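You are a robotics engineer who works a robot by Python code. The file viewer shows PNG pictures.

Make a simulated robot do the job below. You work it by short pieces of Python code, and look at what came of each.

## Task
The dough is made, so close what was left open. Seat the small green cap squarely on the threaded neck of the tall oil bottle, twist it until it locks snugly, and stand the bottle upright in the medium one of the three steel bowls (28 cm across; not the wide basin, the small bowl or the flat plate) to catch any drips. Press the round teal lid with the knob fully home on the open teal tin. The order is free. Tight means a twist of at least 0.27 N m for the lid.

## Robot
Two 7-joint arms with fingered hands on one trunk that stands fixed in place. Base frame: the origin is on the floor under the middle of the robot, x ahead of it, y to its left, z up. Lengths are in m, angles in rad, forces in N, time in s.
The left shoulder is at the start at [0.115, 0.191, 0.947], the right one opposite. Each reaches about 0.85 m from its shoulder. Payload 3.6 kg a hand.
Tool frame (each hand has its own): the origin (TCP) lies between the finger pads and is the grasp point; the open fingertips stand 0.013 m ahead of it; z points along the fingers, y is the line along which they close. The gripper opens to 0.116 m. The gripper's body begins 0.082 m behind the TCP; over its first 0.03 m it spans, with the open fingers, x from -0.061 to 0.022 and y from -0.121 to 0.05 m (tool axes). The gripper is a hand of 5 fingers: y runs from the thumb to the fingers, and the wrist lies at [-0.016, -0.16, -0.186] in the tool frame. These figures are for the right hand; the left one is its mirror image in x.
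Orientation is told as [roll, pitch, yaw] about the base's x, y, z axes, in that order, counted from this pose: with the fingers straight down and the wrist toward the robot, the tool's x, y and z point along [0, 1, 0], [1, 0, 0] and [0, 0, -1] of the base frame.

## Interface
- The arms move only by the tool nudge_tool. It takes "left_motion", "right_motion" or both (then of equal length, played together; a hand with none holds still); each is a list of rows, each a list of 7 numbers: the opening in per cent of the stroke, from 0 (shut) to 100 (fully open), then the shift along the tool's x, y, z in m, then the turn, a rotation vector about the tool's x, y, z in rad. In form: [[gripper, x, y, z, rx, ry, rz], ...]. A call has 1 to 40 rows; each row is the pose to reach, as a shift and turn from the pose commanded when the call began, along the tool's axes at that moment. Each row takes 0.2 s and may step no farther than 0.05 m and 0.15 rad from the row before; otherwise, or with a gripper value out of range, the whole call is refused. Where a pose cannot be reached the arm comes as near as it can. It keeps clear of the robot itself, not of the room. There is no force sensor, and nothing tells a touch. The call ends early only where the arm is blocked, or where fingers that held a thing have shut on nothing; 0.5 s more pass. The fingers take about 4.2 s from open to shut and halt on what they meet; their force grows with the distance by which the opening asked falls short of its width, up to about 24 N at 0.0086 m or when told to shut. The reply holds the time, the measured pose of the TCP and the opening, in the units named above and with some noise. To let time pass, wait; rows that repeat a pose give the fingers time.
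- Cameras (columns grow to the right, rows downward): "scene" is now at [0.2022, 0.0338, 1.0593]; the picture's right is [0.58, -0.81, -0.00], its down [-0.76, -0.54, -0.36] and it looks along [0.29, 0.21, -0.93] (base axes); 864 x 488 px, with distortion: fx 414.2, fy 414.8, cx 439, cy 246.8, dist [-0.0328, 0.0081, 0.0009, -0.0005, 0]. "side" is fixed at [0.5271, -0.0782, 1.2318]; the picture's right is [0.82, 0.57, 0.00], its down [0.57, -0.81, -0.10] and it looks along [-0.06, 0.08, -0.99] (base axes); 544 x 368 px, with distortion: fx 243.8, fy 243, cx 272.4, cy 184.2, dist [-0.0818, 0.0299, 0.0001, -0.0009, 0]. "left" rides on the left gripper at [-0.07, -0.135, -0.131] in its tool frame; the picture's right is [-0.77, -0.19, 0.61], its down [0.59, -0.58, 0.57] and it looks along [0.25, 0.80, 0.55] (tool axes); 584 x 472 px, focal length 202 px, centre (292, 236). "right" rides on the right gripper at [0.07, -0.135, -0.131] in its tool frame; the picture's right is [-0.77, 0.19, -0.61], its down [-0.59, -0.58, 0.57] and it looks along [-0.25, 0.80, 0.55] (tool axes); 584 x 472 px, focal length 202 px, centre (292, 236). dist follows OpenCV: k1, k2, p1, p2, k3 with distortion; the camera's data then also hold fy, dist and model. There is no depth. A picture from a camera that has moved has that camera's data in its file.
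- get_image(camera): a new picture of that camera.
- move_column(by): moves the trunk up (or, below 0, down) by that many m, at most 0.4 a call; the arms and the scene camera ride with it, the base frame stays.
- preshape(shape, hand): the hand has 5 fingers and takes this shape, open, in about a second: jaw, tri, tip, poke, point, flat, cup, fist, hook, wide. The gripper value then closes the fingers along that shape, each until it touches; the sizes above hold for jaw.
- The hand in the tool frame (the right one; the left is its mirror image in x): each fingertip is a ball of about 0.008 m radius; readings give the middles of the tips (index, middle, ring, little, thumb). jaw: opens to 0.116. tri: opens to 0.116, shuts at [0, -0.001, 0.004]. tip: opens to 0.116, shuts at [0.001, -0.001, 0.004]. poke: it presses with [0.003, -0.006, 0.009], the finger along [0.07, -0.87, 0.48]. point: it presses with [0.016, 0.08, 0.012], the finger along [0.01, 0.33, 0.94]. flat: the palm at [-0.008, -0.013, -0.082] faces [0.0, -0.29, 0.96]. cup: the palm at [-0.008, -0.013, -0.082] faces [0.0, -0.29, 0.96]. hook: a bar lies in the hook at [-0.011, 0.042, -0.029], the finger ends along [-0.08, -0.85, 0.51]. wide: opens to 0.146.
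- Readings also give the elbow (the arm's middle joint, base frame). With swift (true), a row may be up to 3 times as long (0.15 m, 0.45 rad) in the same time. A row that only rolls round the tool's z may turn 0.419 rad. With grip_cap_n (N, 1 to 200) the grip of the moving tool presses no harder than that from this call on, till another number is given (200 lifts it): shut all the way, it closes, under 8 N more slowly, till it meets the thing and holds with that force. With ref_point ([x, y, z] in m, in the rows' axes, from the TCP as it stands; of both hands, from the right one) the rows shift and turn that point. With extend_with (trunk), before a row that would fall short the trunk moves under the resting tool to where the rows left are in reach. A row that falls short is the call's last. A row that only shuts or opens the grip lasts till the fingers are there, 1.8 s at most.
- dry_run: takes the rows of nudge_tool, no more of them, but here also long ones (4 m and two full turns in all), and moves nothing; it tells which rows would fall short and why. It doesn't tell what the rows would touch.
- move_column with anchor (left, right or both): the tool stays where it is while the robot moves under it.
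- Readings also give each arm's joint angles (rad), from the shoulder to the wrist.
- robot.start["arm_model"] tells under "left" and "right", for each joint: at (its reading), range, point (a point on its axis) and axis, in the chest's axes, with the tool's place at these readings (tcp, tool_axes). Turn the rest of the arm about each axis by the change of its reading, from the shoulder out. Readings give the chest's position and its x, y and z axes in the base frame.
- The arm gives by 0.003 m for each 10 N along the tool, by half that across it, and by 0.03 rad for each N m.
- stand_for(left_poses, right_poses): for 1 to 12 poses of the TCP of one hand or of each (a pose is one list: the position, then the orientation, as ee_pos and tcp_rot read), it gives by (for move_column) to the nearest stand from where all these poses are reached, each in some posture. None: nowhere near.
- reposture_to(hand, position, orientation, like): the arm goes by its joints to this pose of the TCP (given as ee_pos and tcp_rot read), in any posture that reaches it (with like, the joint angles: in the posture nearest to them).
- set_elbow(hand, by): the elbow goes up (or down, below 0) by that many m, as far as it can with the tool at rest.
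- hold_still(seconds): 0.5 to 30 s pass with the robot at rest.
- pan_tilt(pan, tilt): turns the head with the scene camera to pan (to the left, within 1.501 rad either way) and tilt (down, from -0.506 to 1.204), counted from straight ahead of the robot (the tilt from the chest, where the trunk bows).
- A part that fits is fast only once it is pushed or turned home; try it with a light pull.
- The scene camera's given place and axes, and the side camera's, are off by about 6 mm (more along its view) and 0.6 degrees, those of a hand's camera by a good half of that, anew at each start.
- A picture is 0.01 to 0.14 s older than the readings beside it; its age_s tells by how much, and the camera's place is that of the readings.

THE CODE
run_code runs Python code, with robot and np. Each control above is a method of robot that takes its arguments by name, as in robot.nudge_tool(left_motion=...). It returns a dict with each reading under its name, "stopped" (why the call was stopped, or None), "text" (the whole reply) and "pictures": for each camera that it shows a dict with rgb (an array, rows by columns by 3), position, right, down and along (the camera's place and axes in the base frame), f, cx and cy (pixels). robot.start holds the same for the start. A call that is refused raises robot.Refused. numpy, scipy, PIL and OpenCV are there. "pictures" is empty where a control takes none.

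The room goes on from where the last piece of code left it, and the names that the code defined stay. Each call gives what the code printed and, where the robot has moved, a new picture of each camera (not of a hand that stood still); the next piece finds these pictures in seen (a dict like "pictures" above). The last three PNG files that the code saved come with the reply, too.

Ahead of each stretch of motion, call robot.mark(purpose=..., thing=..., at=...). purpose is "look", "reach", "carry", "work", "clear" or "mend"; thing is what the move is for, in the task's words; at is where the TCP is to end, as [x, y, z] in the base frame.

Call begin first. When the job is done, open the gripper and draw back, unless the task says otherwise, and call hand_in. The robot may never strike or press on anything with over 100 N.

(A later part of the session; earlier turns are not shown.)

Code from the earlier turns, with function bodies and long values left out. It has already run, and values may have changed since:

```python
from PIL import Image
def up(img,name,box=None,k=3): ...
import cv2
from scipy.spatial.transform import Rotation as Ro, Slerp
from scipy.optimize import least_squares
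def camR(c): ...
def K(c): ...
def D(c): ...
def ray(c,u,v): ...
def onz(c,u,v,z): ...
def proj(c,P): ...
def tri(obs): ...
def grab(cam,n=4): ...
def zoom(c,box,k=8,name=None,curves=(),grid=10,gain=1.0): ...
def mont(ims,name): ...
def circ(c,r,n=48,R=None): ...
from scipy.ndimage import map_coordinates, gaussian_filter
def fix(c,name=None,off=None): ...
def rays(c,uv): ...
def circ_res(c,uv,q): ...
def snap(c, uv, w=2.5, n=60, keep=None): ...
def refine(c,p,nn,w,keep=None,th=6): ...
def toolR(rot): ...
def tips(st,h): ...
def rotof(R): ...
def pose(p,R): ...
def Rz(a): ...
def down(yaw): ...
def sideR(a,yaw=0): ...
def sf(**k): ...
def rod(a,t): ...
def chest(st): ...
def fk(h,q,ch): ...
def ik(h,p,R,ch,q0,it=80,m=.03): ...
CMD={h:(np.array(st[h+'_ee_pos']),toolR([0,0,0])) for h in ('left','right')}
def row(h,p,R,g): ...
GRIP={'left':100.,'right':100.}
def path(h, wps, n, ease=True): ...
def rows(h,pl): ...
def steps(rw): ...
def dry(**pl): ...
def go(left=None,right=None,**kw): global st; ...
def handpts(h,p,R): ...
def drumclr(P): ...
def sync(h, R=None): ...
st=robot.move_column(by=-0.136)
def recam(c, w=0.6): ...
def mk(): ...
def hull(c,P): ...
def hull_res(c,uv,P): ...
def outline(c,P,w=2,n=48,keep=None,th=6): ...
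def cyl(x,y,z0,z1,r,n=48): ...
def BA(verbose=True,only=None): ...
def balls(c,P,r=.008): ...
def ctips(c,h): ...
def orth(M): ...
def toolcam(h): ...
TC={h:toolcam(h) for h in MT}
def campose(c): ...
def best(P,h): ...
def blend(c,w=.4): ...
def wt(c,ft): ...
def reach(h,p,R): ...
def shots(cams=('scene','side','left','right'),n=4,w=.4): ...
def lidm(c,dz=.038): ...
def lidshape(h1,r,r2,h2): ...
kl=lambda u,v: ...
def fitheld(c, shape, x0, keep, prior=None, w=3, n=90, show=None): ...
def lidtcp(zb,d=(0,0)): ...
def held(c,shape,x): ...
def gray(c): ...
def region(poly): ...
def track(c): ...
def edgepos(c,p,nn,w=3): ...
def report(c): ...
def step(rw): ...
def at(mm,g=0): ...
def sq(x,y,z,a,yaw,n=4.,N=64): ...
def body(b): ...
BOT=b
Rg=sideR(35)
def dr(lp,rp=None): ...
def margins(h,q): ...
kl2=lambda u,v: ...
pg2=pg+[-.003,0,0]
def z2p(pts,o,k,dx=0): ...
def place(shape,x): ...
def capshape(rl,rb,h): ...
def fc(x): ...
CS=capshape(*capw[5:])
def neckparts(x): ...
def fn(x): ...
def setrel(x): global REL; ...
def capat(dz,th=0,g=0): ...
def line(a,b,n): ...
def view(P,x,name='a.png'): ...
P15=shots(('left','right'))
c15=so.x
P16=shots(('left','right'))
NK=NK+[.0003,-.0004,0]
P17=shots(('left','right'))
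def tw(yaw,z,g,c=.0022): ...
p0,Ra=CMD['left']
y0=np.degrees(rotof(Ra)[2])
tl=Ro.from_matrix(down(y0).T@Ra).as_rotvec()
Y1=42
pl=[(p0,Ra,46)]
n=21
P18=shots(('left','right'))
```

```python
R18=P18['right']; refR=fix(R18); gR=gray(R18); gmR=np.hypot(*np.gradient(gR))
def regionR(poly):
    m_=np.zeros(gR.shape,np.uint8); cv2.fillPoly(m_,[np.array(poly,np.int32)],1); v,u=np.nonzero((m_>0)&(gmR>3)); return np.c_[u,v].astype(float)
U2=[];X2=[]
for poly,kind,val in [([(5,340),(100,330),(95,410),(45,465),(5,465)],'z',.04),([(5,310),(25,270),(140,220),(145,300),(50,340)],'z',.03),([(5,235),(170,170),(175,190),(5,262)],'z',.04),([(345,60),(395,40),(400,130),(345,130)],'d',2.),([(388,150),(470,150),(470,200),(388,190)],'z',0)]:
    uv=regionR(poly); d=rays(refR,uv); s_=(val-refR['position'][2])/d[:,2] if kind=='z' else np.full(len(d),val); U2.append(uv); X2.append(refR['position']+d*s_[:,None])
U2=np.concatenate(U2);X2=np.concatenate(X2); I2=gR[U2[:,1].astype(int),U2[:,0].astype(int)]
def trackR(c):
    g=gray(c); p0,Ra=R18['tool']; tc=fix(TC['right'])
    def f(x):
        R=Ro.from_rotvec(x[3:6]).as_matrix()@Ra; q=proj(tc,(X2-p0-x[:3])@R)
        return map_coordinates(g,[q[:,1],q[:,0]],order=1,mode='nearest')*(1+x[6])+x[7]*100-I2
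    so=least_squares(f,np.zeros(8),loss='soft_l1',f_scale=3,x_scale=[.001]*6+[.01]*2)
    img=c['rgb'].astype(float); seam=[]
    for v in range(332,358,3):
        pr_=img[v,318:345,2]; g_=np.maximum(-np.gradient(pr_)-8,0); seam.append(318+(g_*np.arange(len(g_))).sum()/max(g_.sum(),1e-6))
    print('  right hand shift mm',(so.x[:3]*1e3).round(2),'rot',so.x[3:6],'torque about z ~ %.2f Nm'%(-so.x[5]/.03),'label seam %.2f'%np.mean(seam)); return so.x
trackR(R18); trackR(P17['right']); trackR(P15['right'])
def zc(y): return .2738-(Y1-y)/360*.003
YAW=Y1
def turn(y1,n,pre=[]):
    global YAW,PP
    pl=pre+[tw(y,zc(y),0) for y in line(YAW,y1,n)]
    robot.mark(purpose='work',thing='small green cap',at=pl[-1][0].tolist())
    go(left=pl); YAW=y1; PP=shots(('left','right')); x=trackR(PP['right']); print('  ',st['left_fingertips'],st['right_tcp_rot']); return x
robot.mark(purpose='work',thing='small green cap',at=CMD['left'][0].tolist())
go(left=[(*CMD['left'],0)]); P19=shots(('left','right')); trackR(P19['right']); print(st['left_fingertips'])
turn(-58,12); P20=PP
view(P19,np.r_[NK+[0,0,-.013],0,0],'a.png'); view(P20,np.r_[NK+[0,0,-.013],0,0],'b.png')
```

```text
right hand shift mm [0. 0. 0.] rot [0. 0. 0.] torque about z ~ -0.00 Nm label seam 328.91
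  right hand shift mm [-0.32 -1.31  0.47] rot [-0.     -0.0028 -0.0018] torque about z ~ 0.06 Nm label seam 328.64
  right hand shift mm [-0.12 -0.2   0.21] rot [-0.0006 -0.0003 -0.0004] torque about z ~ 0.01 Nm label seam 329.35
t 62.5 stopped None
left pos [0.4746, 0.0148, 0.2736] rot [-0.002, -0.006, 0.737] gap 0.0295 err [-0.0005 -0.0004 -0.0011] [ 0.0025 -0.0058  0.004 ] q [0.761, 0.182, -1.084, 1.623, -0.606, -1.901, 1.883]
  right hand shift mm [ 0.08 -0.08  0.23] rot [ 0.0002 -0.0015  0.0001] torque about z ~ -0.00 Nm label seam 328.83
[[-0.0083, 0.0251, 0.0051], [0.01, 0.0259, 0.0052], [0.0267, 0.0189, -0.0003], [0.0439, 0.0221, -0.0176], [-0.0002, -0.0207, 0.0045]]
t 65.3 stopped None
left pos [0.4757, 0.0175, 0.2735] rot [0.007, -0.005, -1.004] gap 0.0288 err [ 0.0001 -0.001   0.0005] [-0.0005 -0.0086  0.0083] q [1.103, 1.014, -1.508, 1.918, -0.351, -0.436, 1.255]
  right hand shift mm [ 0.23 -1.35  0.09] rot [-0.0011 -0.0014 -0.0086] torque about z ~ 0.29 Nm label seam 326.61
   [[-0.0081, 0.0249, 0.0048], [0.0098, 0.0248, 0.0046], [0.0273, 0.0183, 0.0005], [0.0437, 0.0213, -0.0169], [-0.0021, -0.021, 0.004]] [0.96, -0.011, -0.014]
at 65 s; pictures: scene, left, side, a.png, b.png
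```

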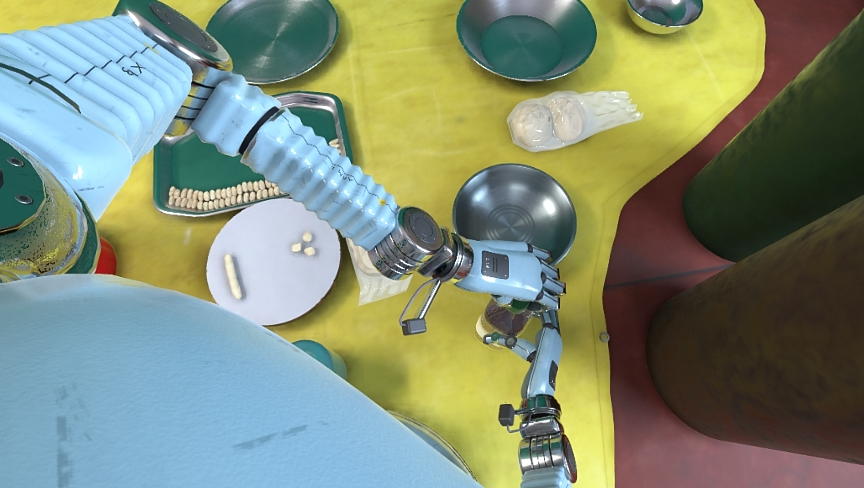

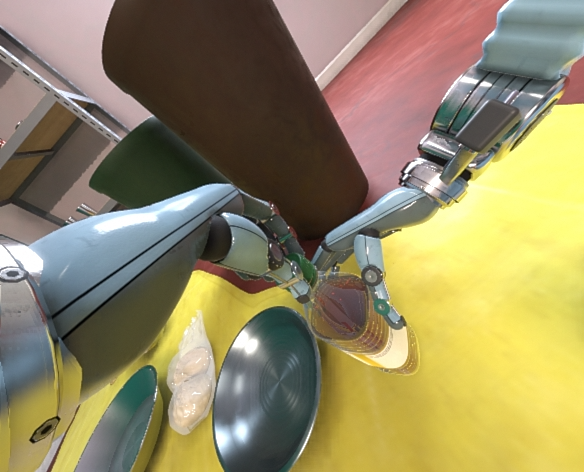

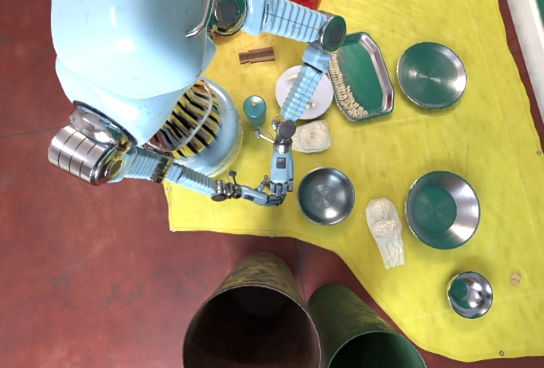

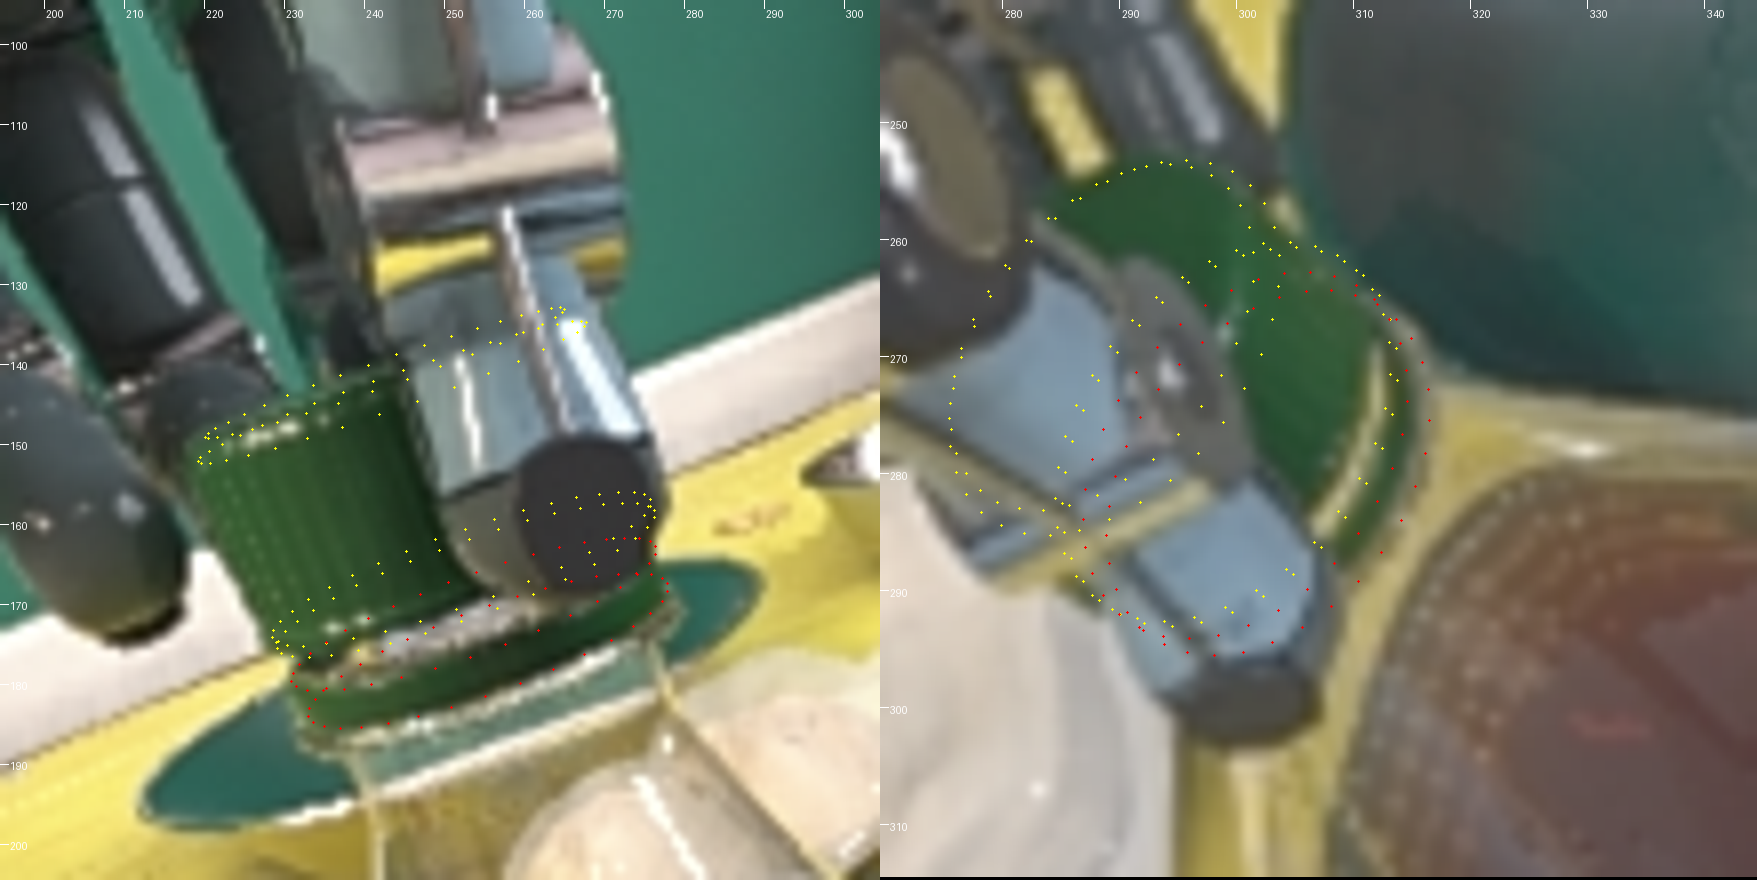

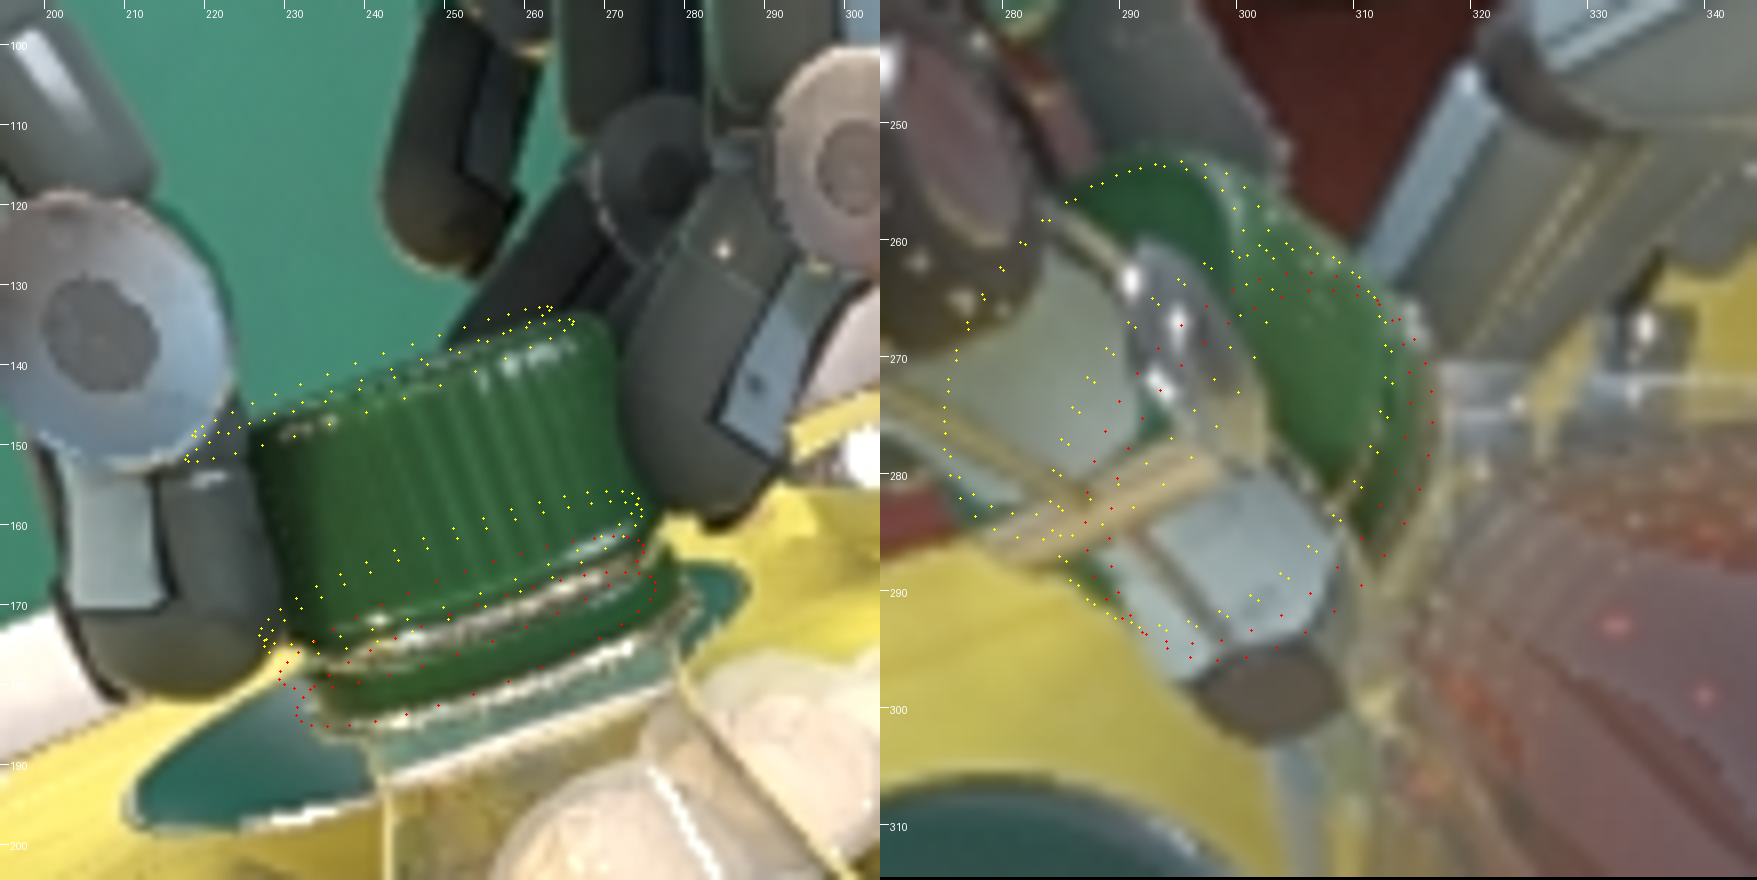

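```python
turn(-76,3); P21=PP
mont([zoom(P['right'],(205,115,295,200),9.5,gain=1.3) for P in (P20,P21)],'a.png')
mont([zoom(P['right'],(230,190,370,400),4.2) for P in (P19,P20,P21)],'b.png')
```

```text
t 66.4 stopped None
left pos [0.4783, 0.0179, 0.2725] rot [0.002, -0.005, -1.31] gap 0.029 err [ 0.0021 -0.0009 -0.0003] [-0.0043 -0.0032  0.0165] q [1.304, 1.028, -1.665, 1.803, -0.279, -0.115, 1.143]
  right hand shift mm [ 0.26 -1.93  0.36] rot [-0.004   0.0001 -0.0093] torque about z ~ 0.31 Nm label seam 325.71
   [[-0.0081, 0.0249, 0.0048], [0.0098, 0.0248, 0.0046], [0.0273, 0.0183, 0.0005], [0.0437, 0.0213, -0.0169], [-0.0027, -0.0205, 0.004]] [0.957, -0.009, -0.013]
at 66 s; pictures: scene, left, side, a.png, b.png
```

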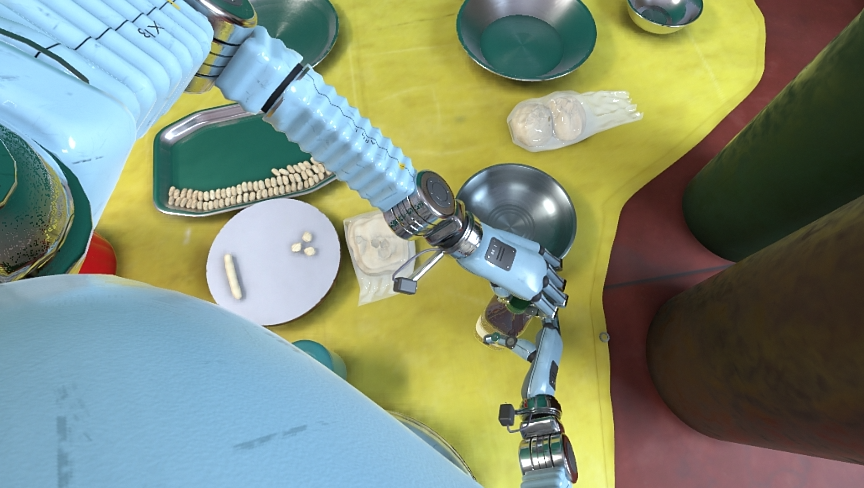

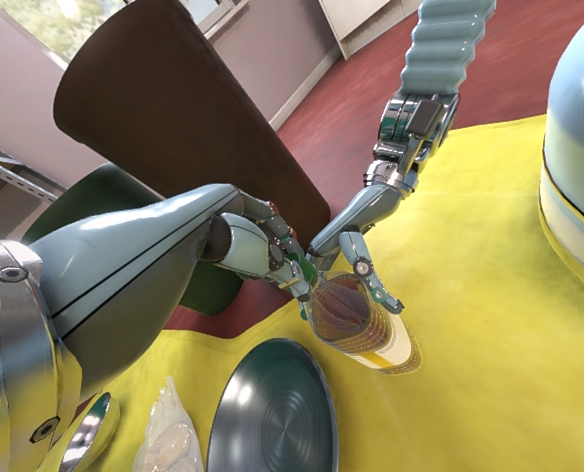

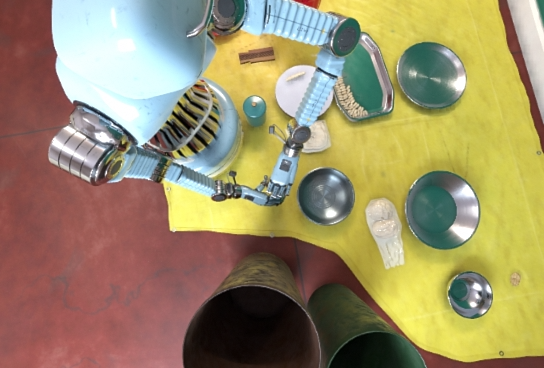

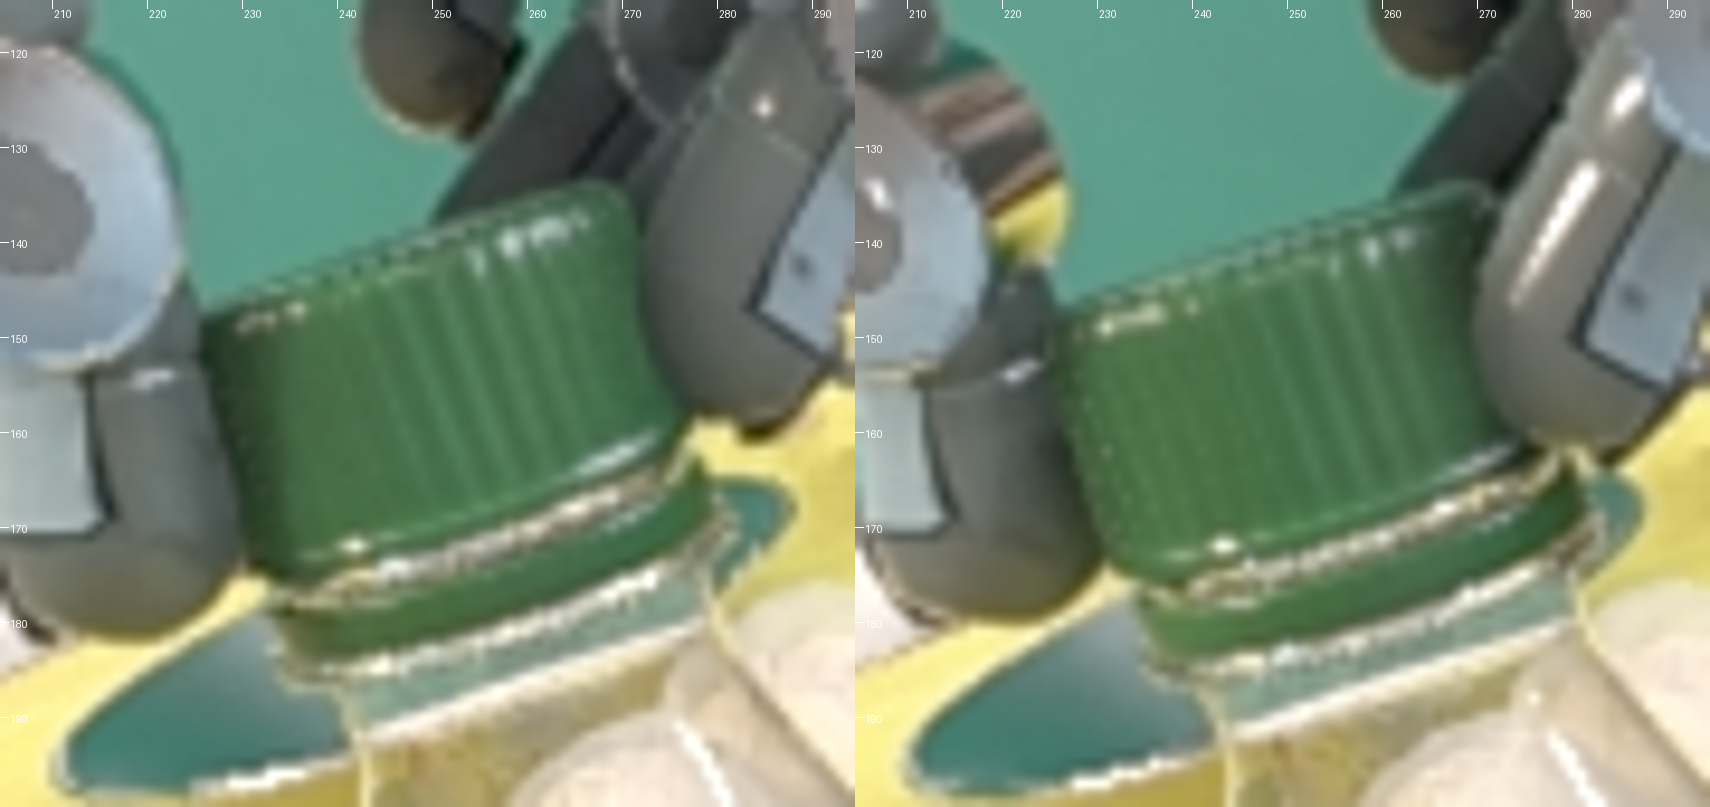

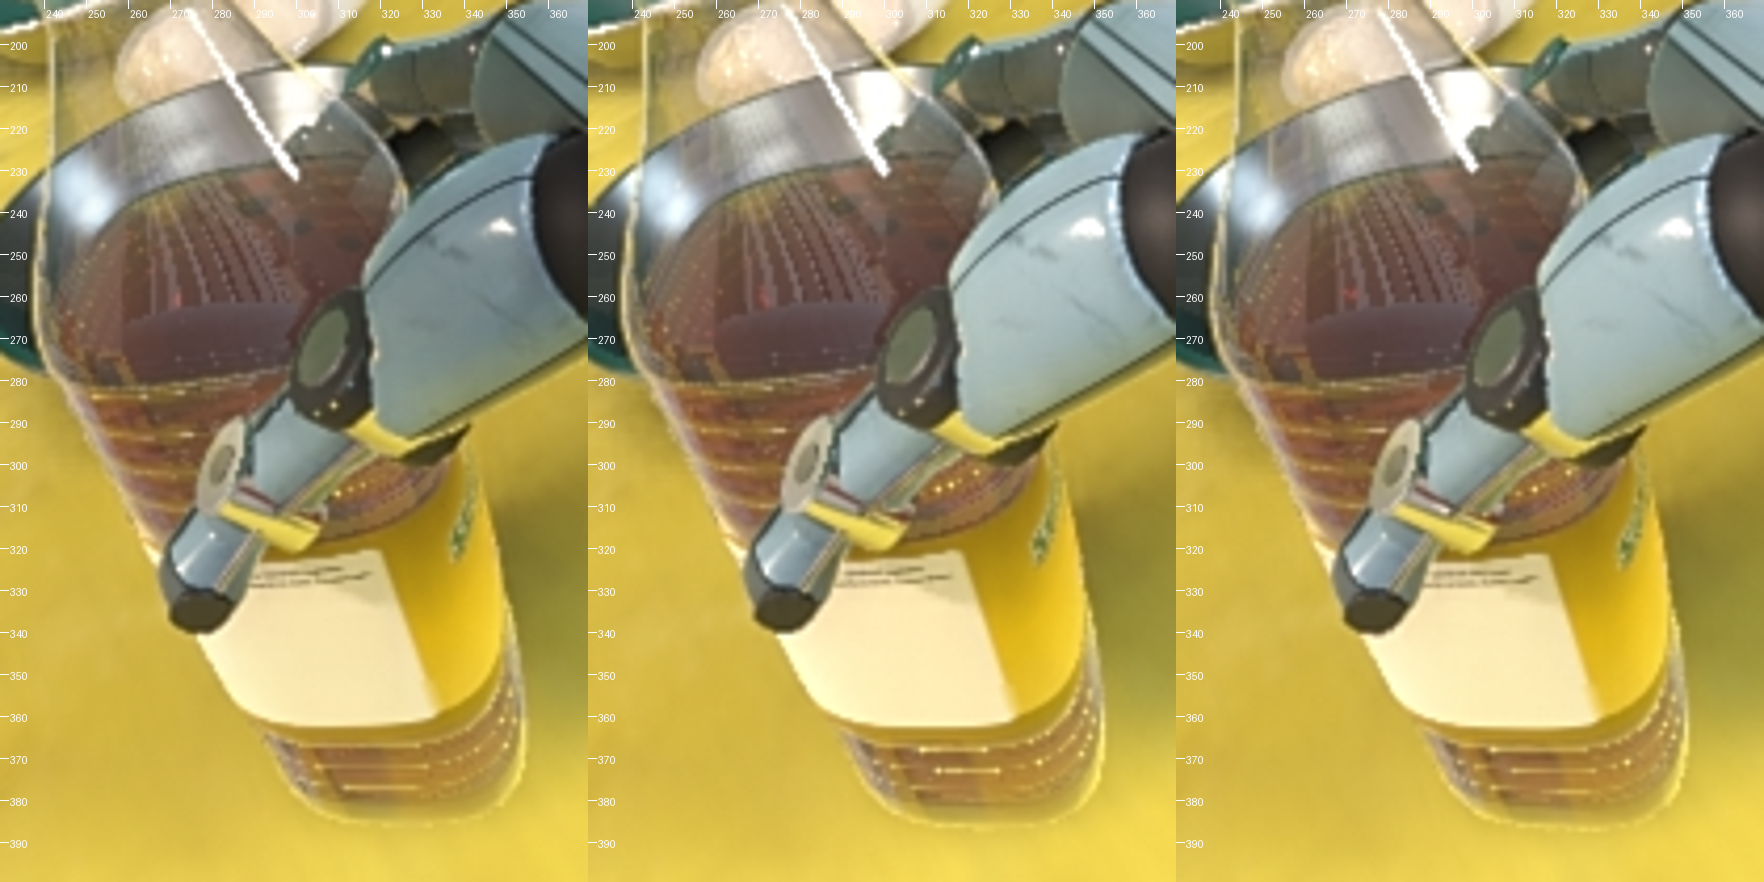

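```python
turn(-89.5,2); P22=PP
mont([zoom(P['right'],(222,128,284,188),9.5,gain=1.3) for P in (P20,P21,P22)],'a.png')
for P in (P17,P18,P19,P20,P21,P22):
    c=P['left']; s_=c['st']; Rc=c['cmd']['left'][1]
    print([round(float(Ro.from_matrix(R@Rc.T).as_rotvec()[2]),4) for R in (toolR(s_['left_tcp_rot']),c['raw'][1],fk('left',s_['left_joint angles'],chest(s_))[1])])
ims=[]
for P,sh in ((P20,0),(P21,1.2),(P22,1.2)):
    g=P['right']['rgb'][...,1].astype(float); t=np.arange(0,44,.1); prof=[]
    for k in np.arange(-7,7.1,.25): prof.append(map_coordinates(g,[162-t*.33+k*.94,231+sh+t*.94+k*.33],order=3))
    a=np.array(prof); a=a-gaussian_filter(a,(0,25)); ims.append(np.clip(128+a*14,0,255))
Image.fromarray(np.vstack(ims).astype(np.uint8)).resize((1320,513)).save('b.png')
```

```text
t 67.2 stopped None
left pos [0.4807, 0.0173, 0.2736] rot [0.008, -0.003, -1.548] gap 0.0295 err [ 0.004  -0.0015  0.0009] [-0.0029 -0.008   0.0141] q [1.454, 0.988, -1.791, 1.688, -0.281, 0.119, 1.1]
  right hand shift mm [ 0.15 -3.32  0.3 ] rot [-0.0072 -0.0053 -0.0104] torque about z ~ 0.35 Nm label seam 324.40
   [[-0.0078, 0.0271, 0.0046], [0.0113, 0.0243, 0.0056], [0.0273, 0.0183, 0.0005], [0.0437, 0.0213, -0.0169], [-0.0022, -0.0198, 0.0046]] [0.955, -0.014, -0.015]
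[0.0037, 0.0016, 0.0024]
[0.003, 0.0046, 0.0043]
[0.004, 0.0002, 0.0015]
[0.0083, 0.0079, 0.0092]
[0.0165, 0.0138, 0.0151]
[0.0141, 0.0186, 0.0171]
at 67 s; pictures: scene, left, side, a.png, b.png
```

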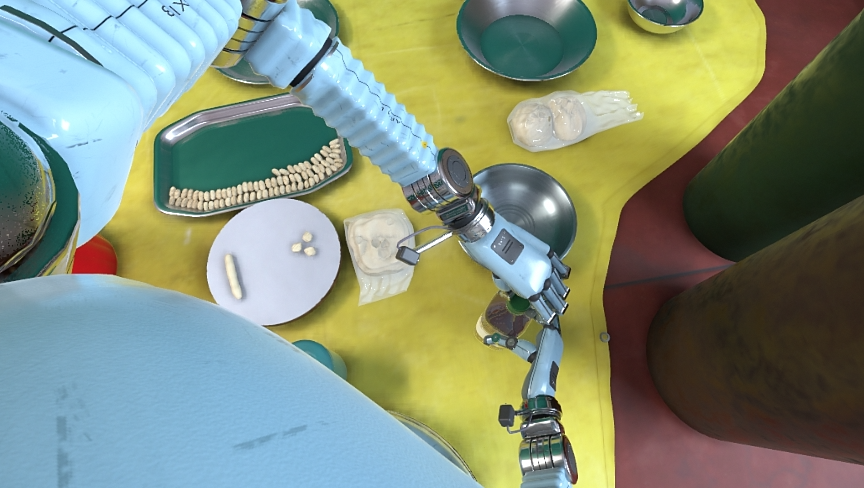

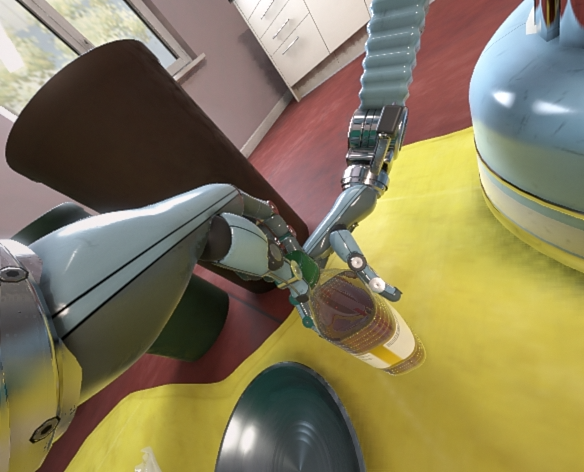

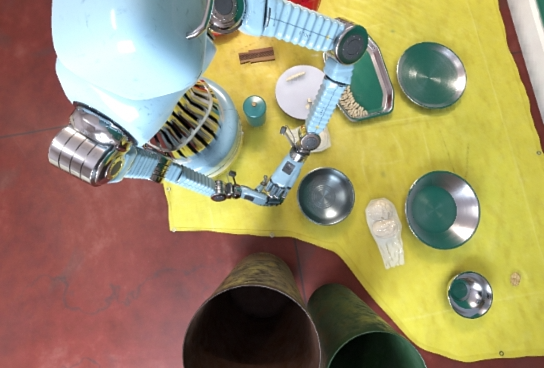

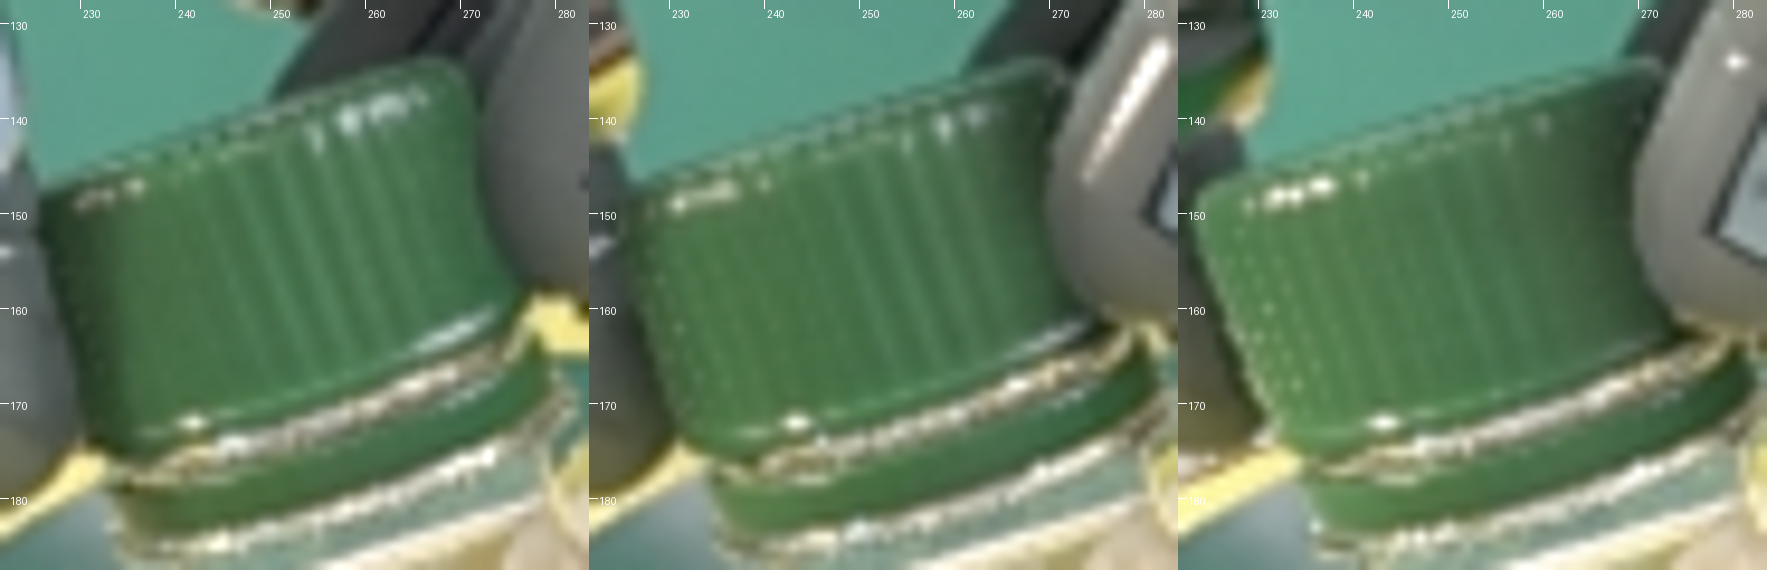

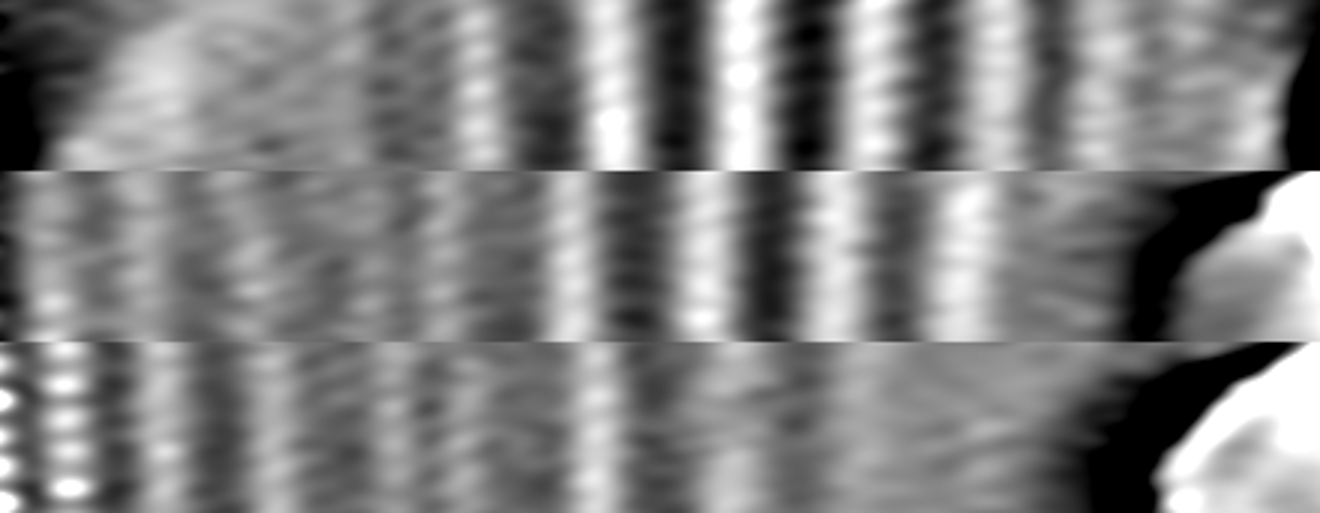

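```python
robot.mark(purpose='clear',thing='oil bottle (right hand)',at=[.46,-.115,.245])
pr=[(*CMD['right'],100)]; GRIP['right']=100
pr+=path('right',[(.55,pg2-Rg[:,2]*.09,Rg,100),(1,[.46,-.115,.245],Rg,100)],7)
go(right=pr); P23=shots()
pL,RL=CMD['left']
robot.mark(purpose='carry',thing='oil bottle',at=[.701,.118,.277])
go(left=path('left',[(1,pL+[0,0,.016],RL,0)],4)); P24=shots(); print(st['left_fingertips'])
mont([zoom(P['left'],(270,240,335,315),9,gain=1.3) for P in (P22,P23,P24)],'a.png')
mont([zoom(fix(P['right']),(150,230,320,420),5,curves=[(body(BOT),'red'),(place(CS,np.r_[NK-[0,0,.014],0,0])[::3],'blue')]) for P in (P23,P24)],'b.png')
```

```text
t 70.7 stopped None
right pos [0.4596, -0.1142, 0.2466] rot [0.958, 0.002, 0.002] gap 0.1157 err [-0.0004  0.0008  0.0016] [-0.0019  0.002   0.002 ] q [0.12, 0.421, -0.188, 1.496, 2.311, -0.428, -1.112]
t 72.1 stopped None
left pos [0.4782, 0.0199, 0.2898] rot [0.001, 0.0, -1.564] gap 0.0283 err [0.0015 0.0011 0.0011] [ 0.     -0.001  -0.0019] q [1.52, 1.009, -1.847, 1.742, -0.274, 0.106, 1.124]
[[-0.009, 0.027, 0.0046], [0.0093, 0.0235, 0.005], [0.0273, 0.0183, 0.0005], [0.0437, 0.0213, -0.0169], [-0.0005, -0.0208, 0.0035]]
at 74 s; pictures: scene, right, left, side, a.png, b.png
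```

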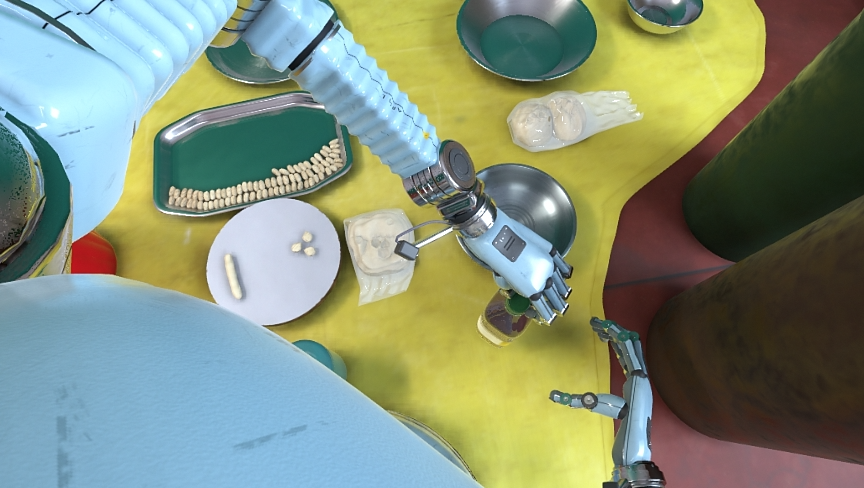

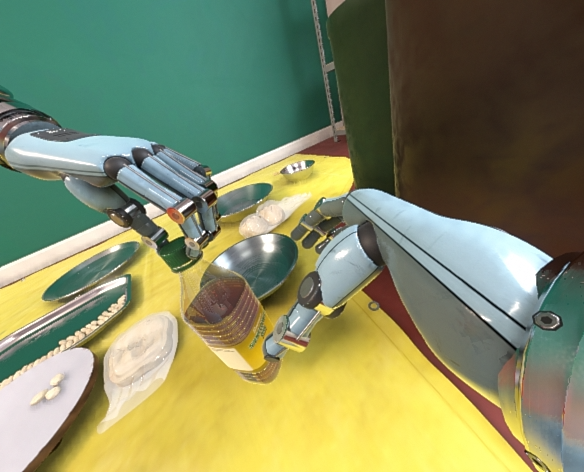

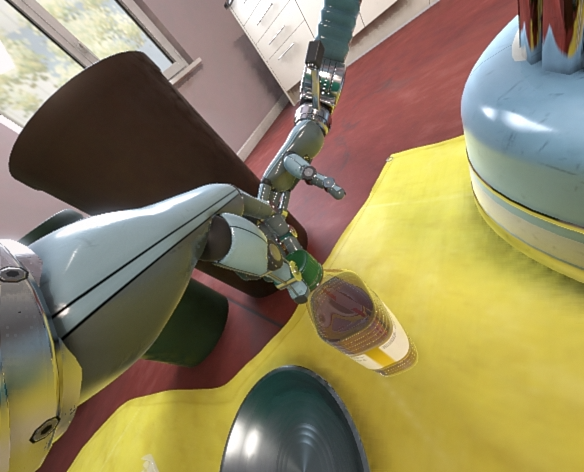

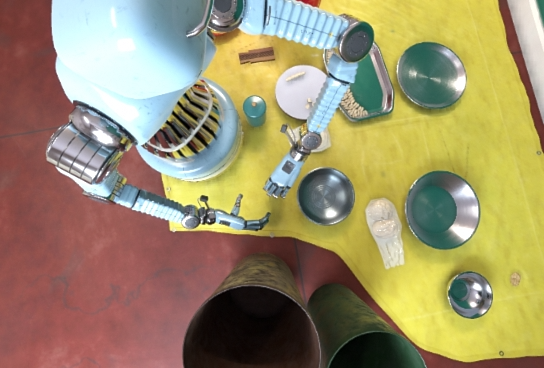

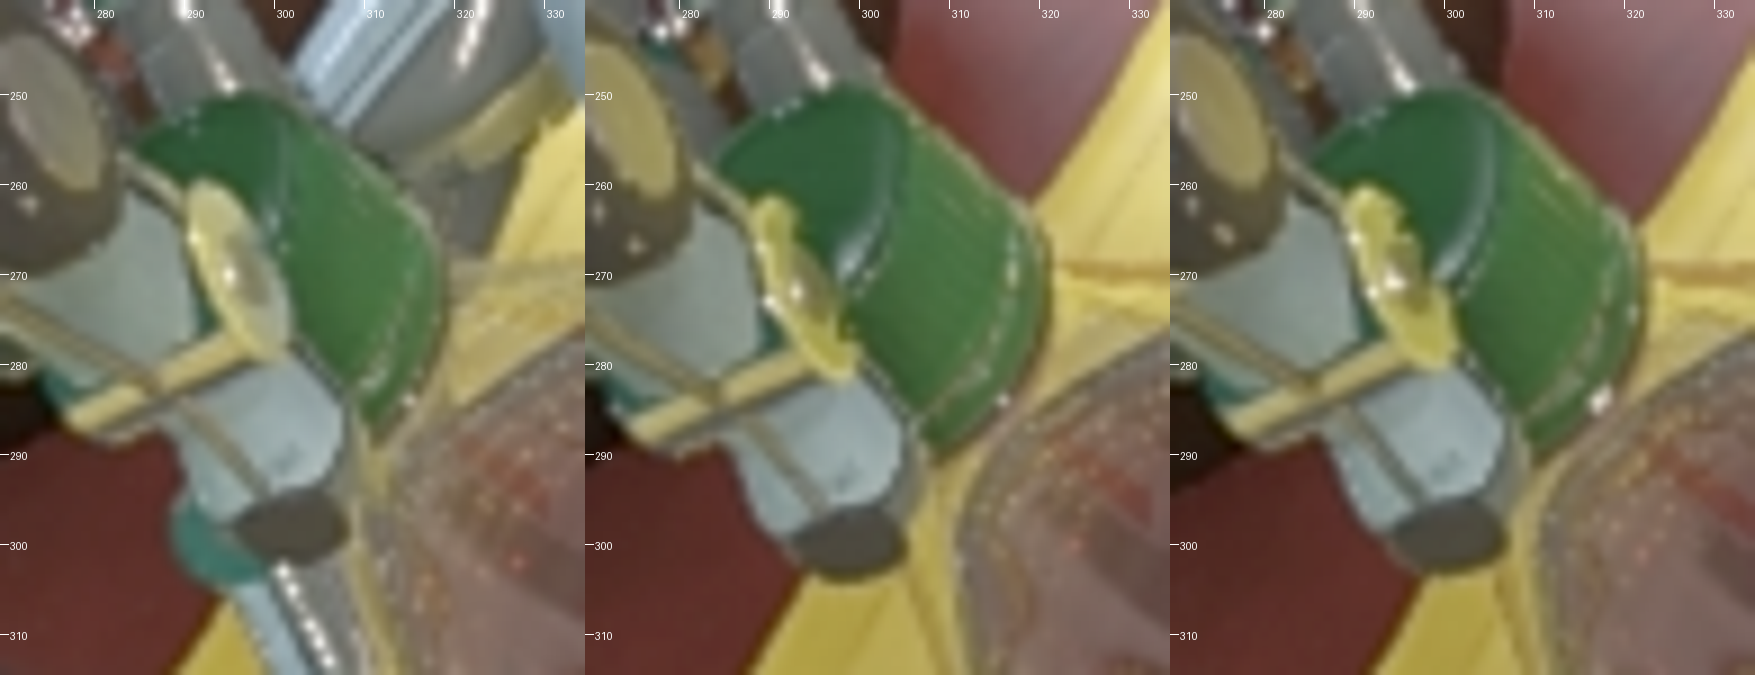

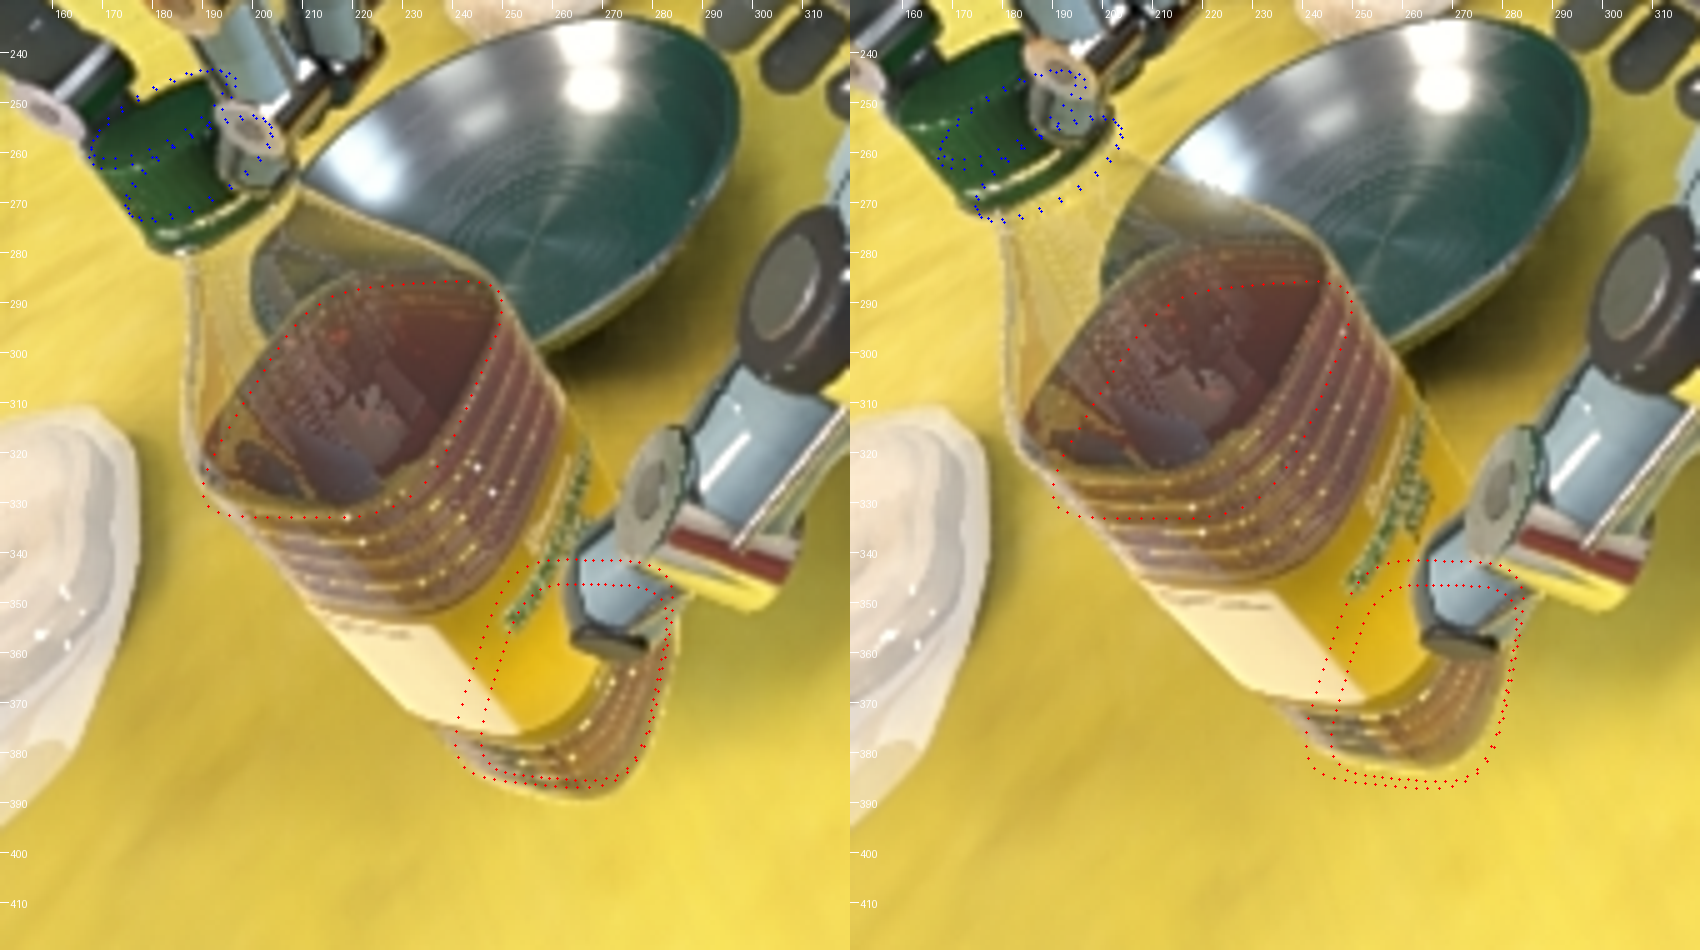

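```python
P25=shots(('left','right'))
def capin(c):
    keep=lambda u,v:(v<258 and u>285) or (v<263 and u>300)
    return fitheld(c,CS,[-.003,.003,.013,0,0],keep,prior=lambda x:np.r_[x[3:5]/.01,(x[1]-.003)/.0005],w=3,n=90)
for P in (P19,P20,P21,P22,P23,P24,P25): capin(P['left'])
mont([zoom(P['left'],(270,240,335,315),9,gain=1.3) for P in (P19,P24,P25)],'a.png')
zoom(P24['scene'],(490,280,550,335),14,'b.png')
```

```text
[-0.0003  0.003   0.0116  0.0043  0.0109] +- [0.0003 0.0005 0.0005 0.0113 0.0169] rms 0.54 21
[-0.0008  0.003   0.0128 -0.0057 -0.0067] +- [0.0003 0.0005 0.0005 0.0122 0.0126] rms 0.71 20
[-0.0007  0.003   0.0121  0.0014  0.0029] +- [0.0003 0.0005 0.0005 0.01   0.0104] rms 0.51 18
[-0.0045  0.003   0.0115  0.0024  0.0164] +- [0.0003 0.0005 0.0005 0.0103 0.0238] rms 0.68 24
[-0.0061  0.0029  0.0117 -0.0007  0.0078] +- [0.0002 0.0005 0.0005 0.0099 0.0122] rms 0.61 30
[-0.0059  0.0029  0.0124 -0.0028 -0.0011] +- [0.0003 0.0005 0.0005 0.0105 0.0101] rms 0.76 17
[-0.0059  0.003   0.0126 -0.0023 -0.0005] +- [0.0003 0.0005 0.0005 0.0103 0.01  ] rms 0.77 17
at 74 s; pictures: a.png, b.png
```

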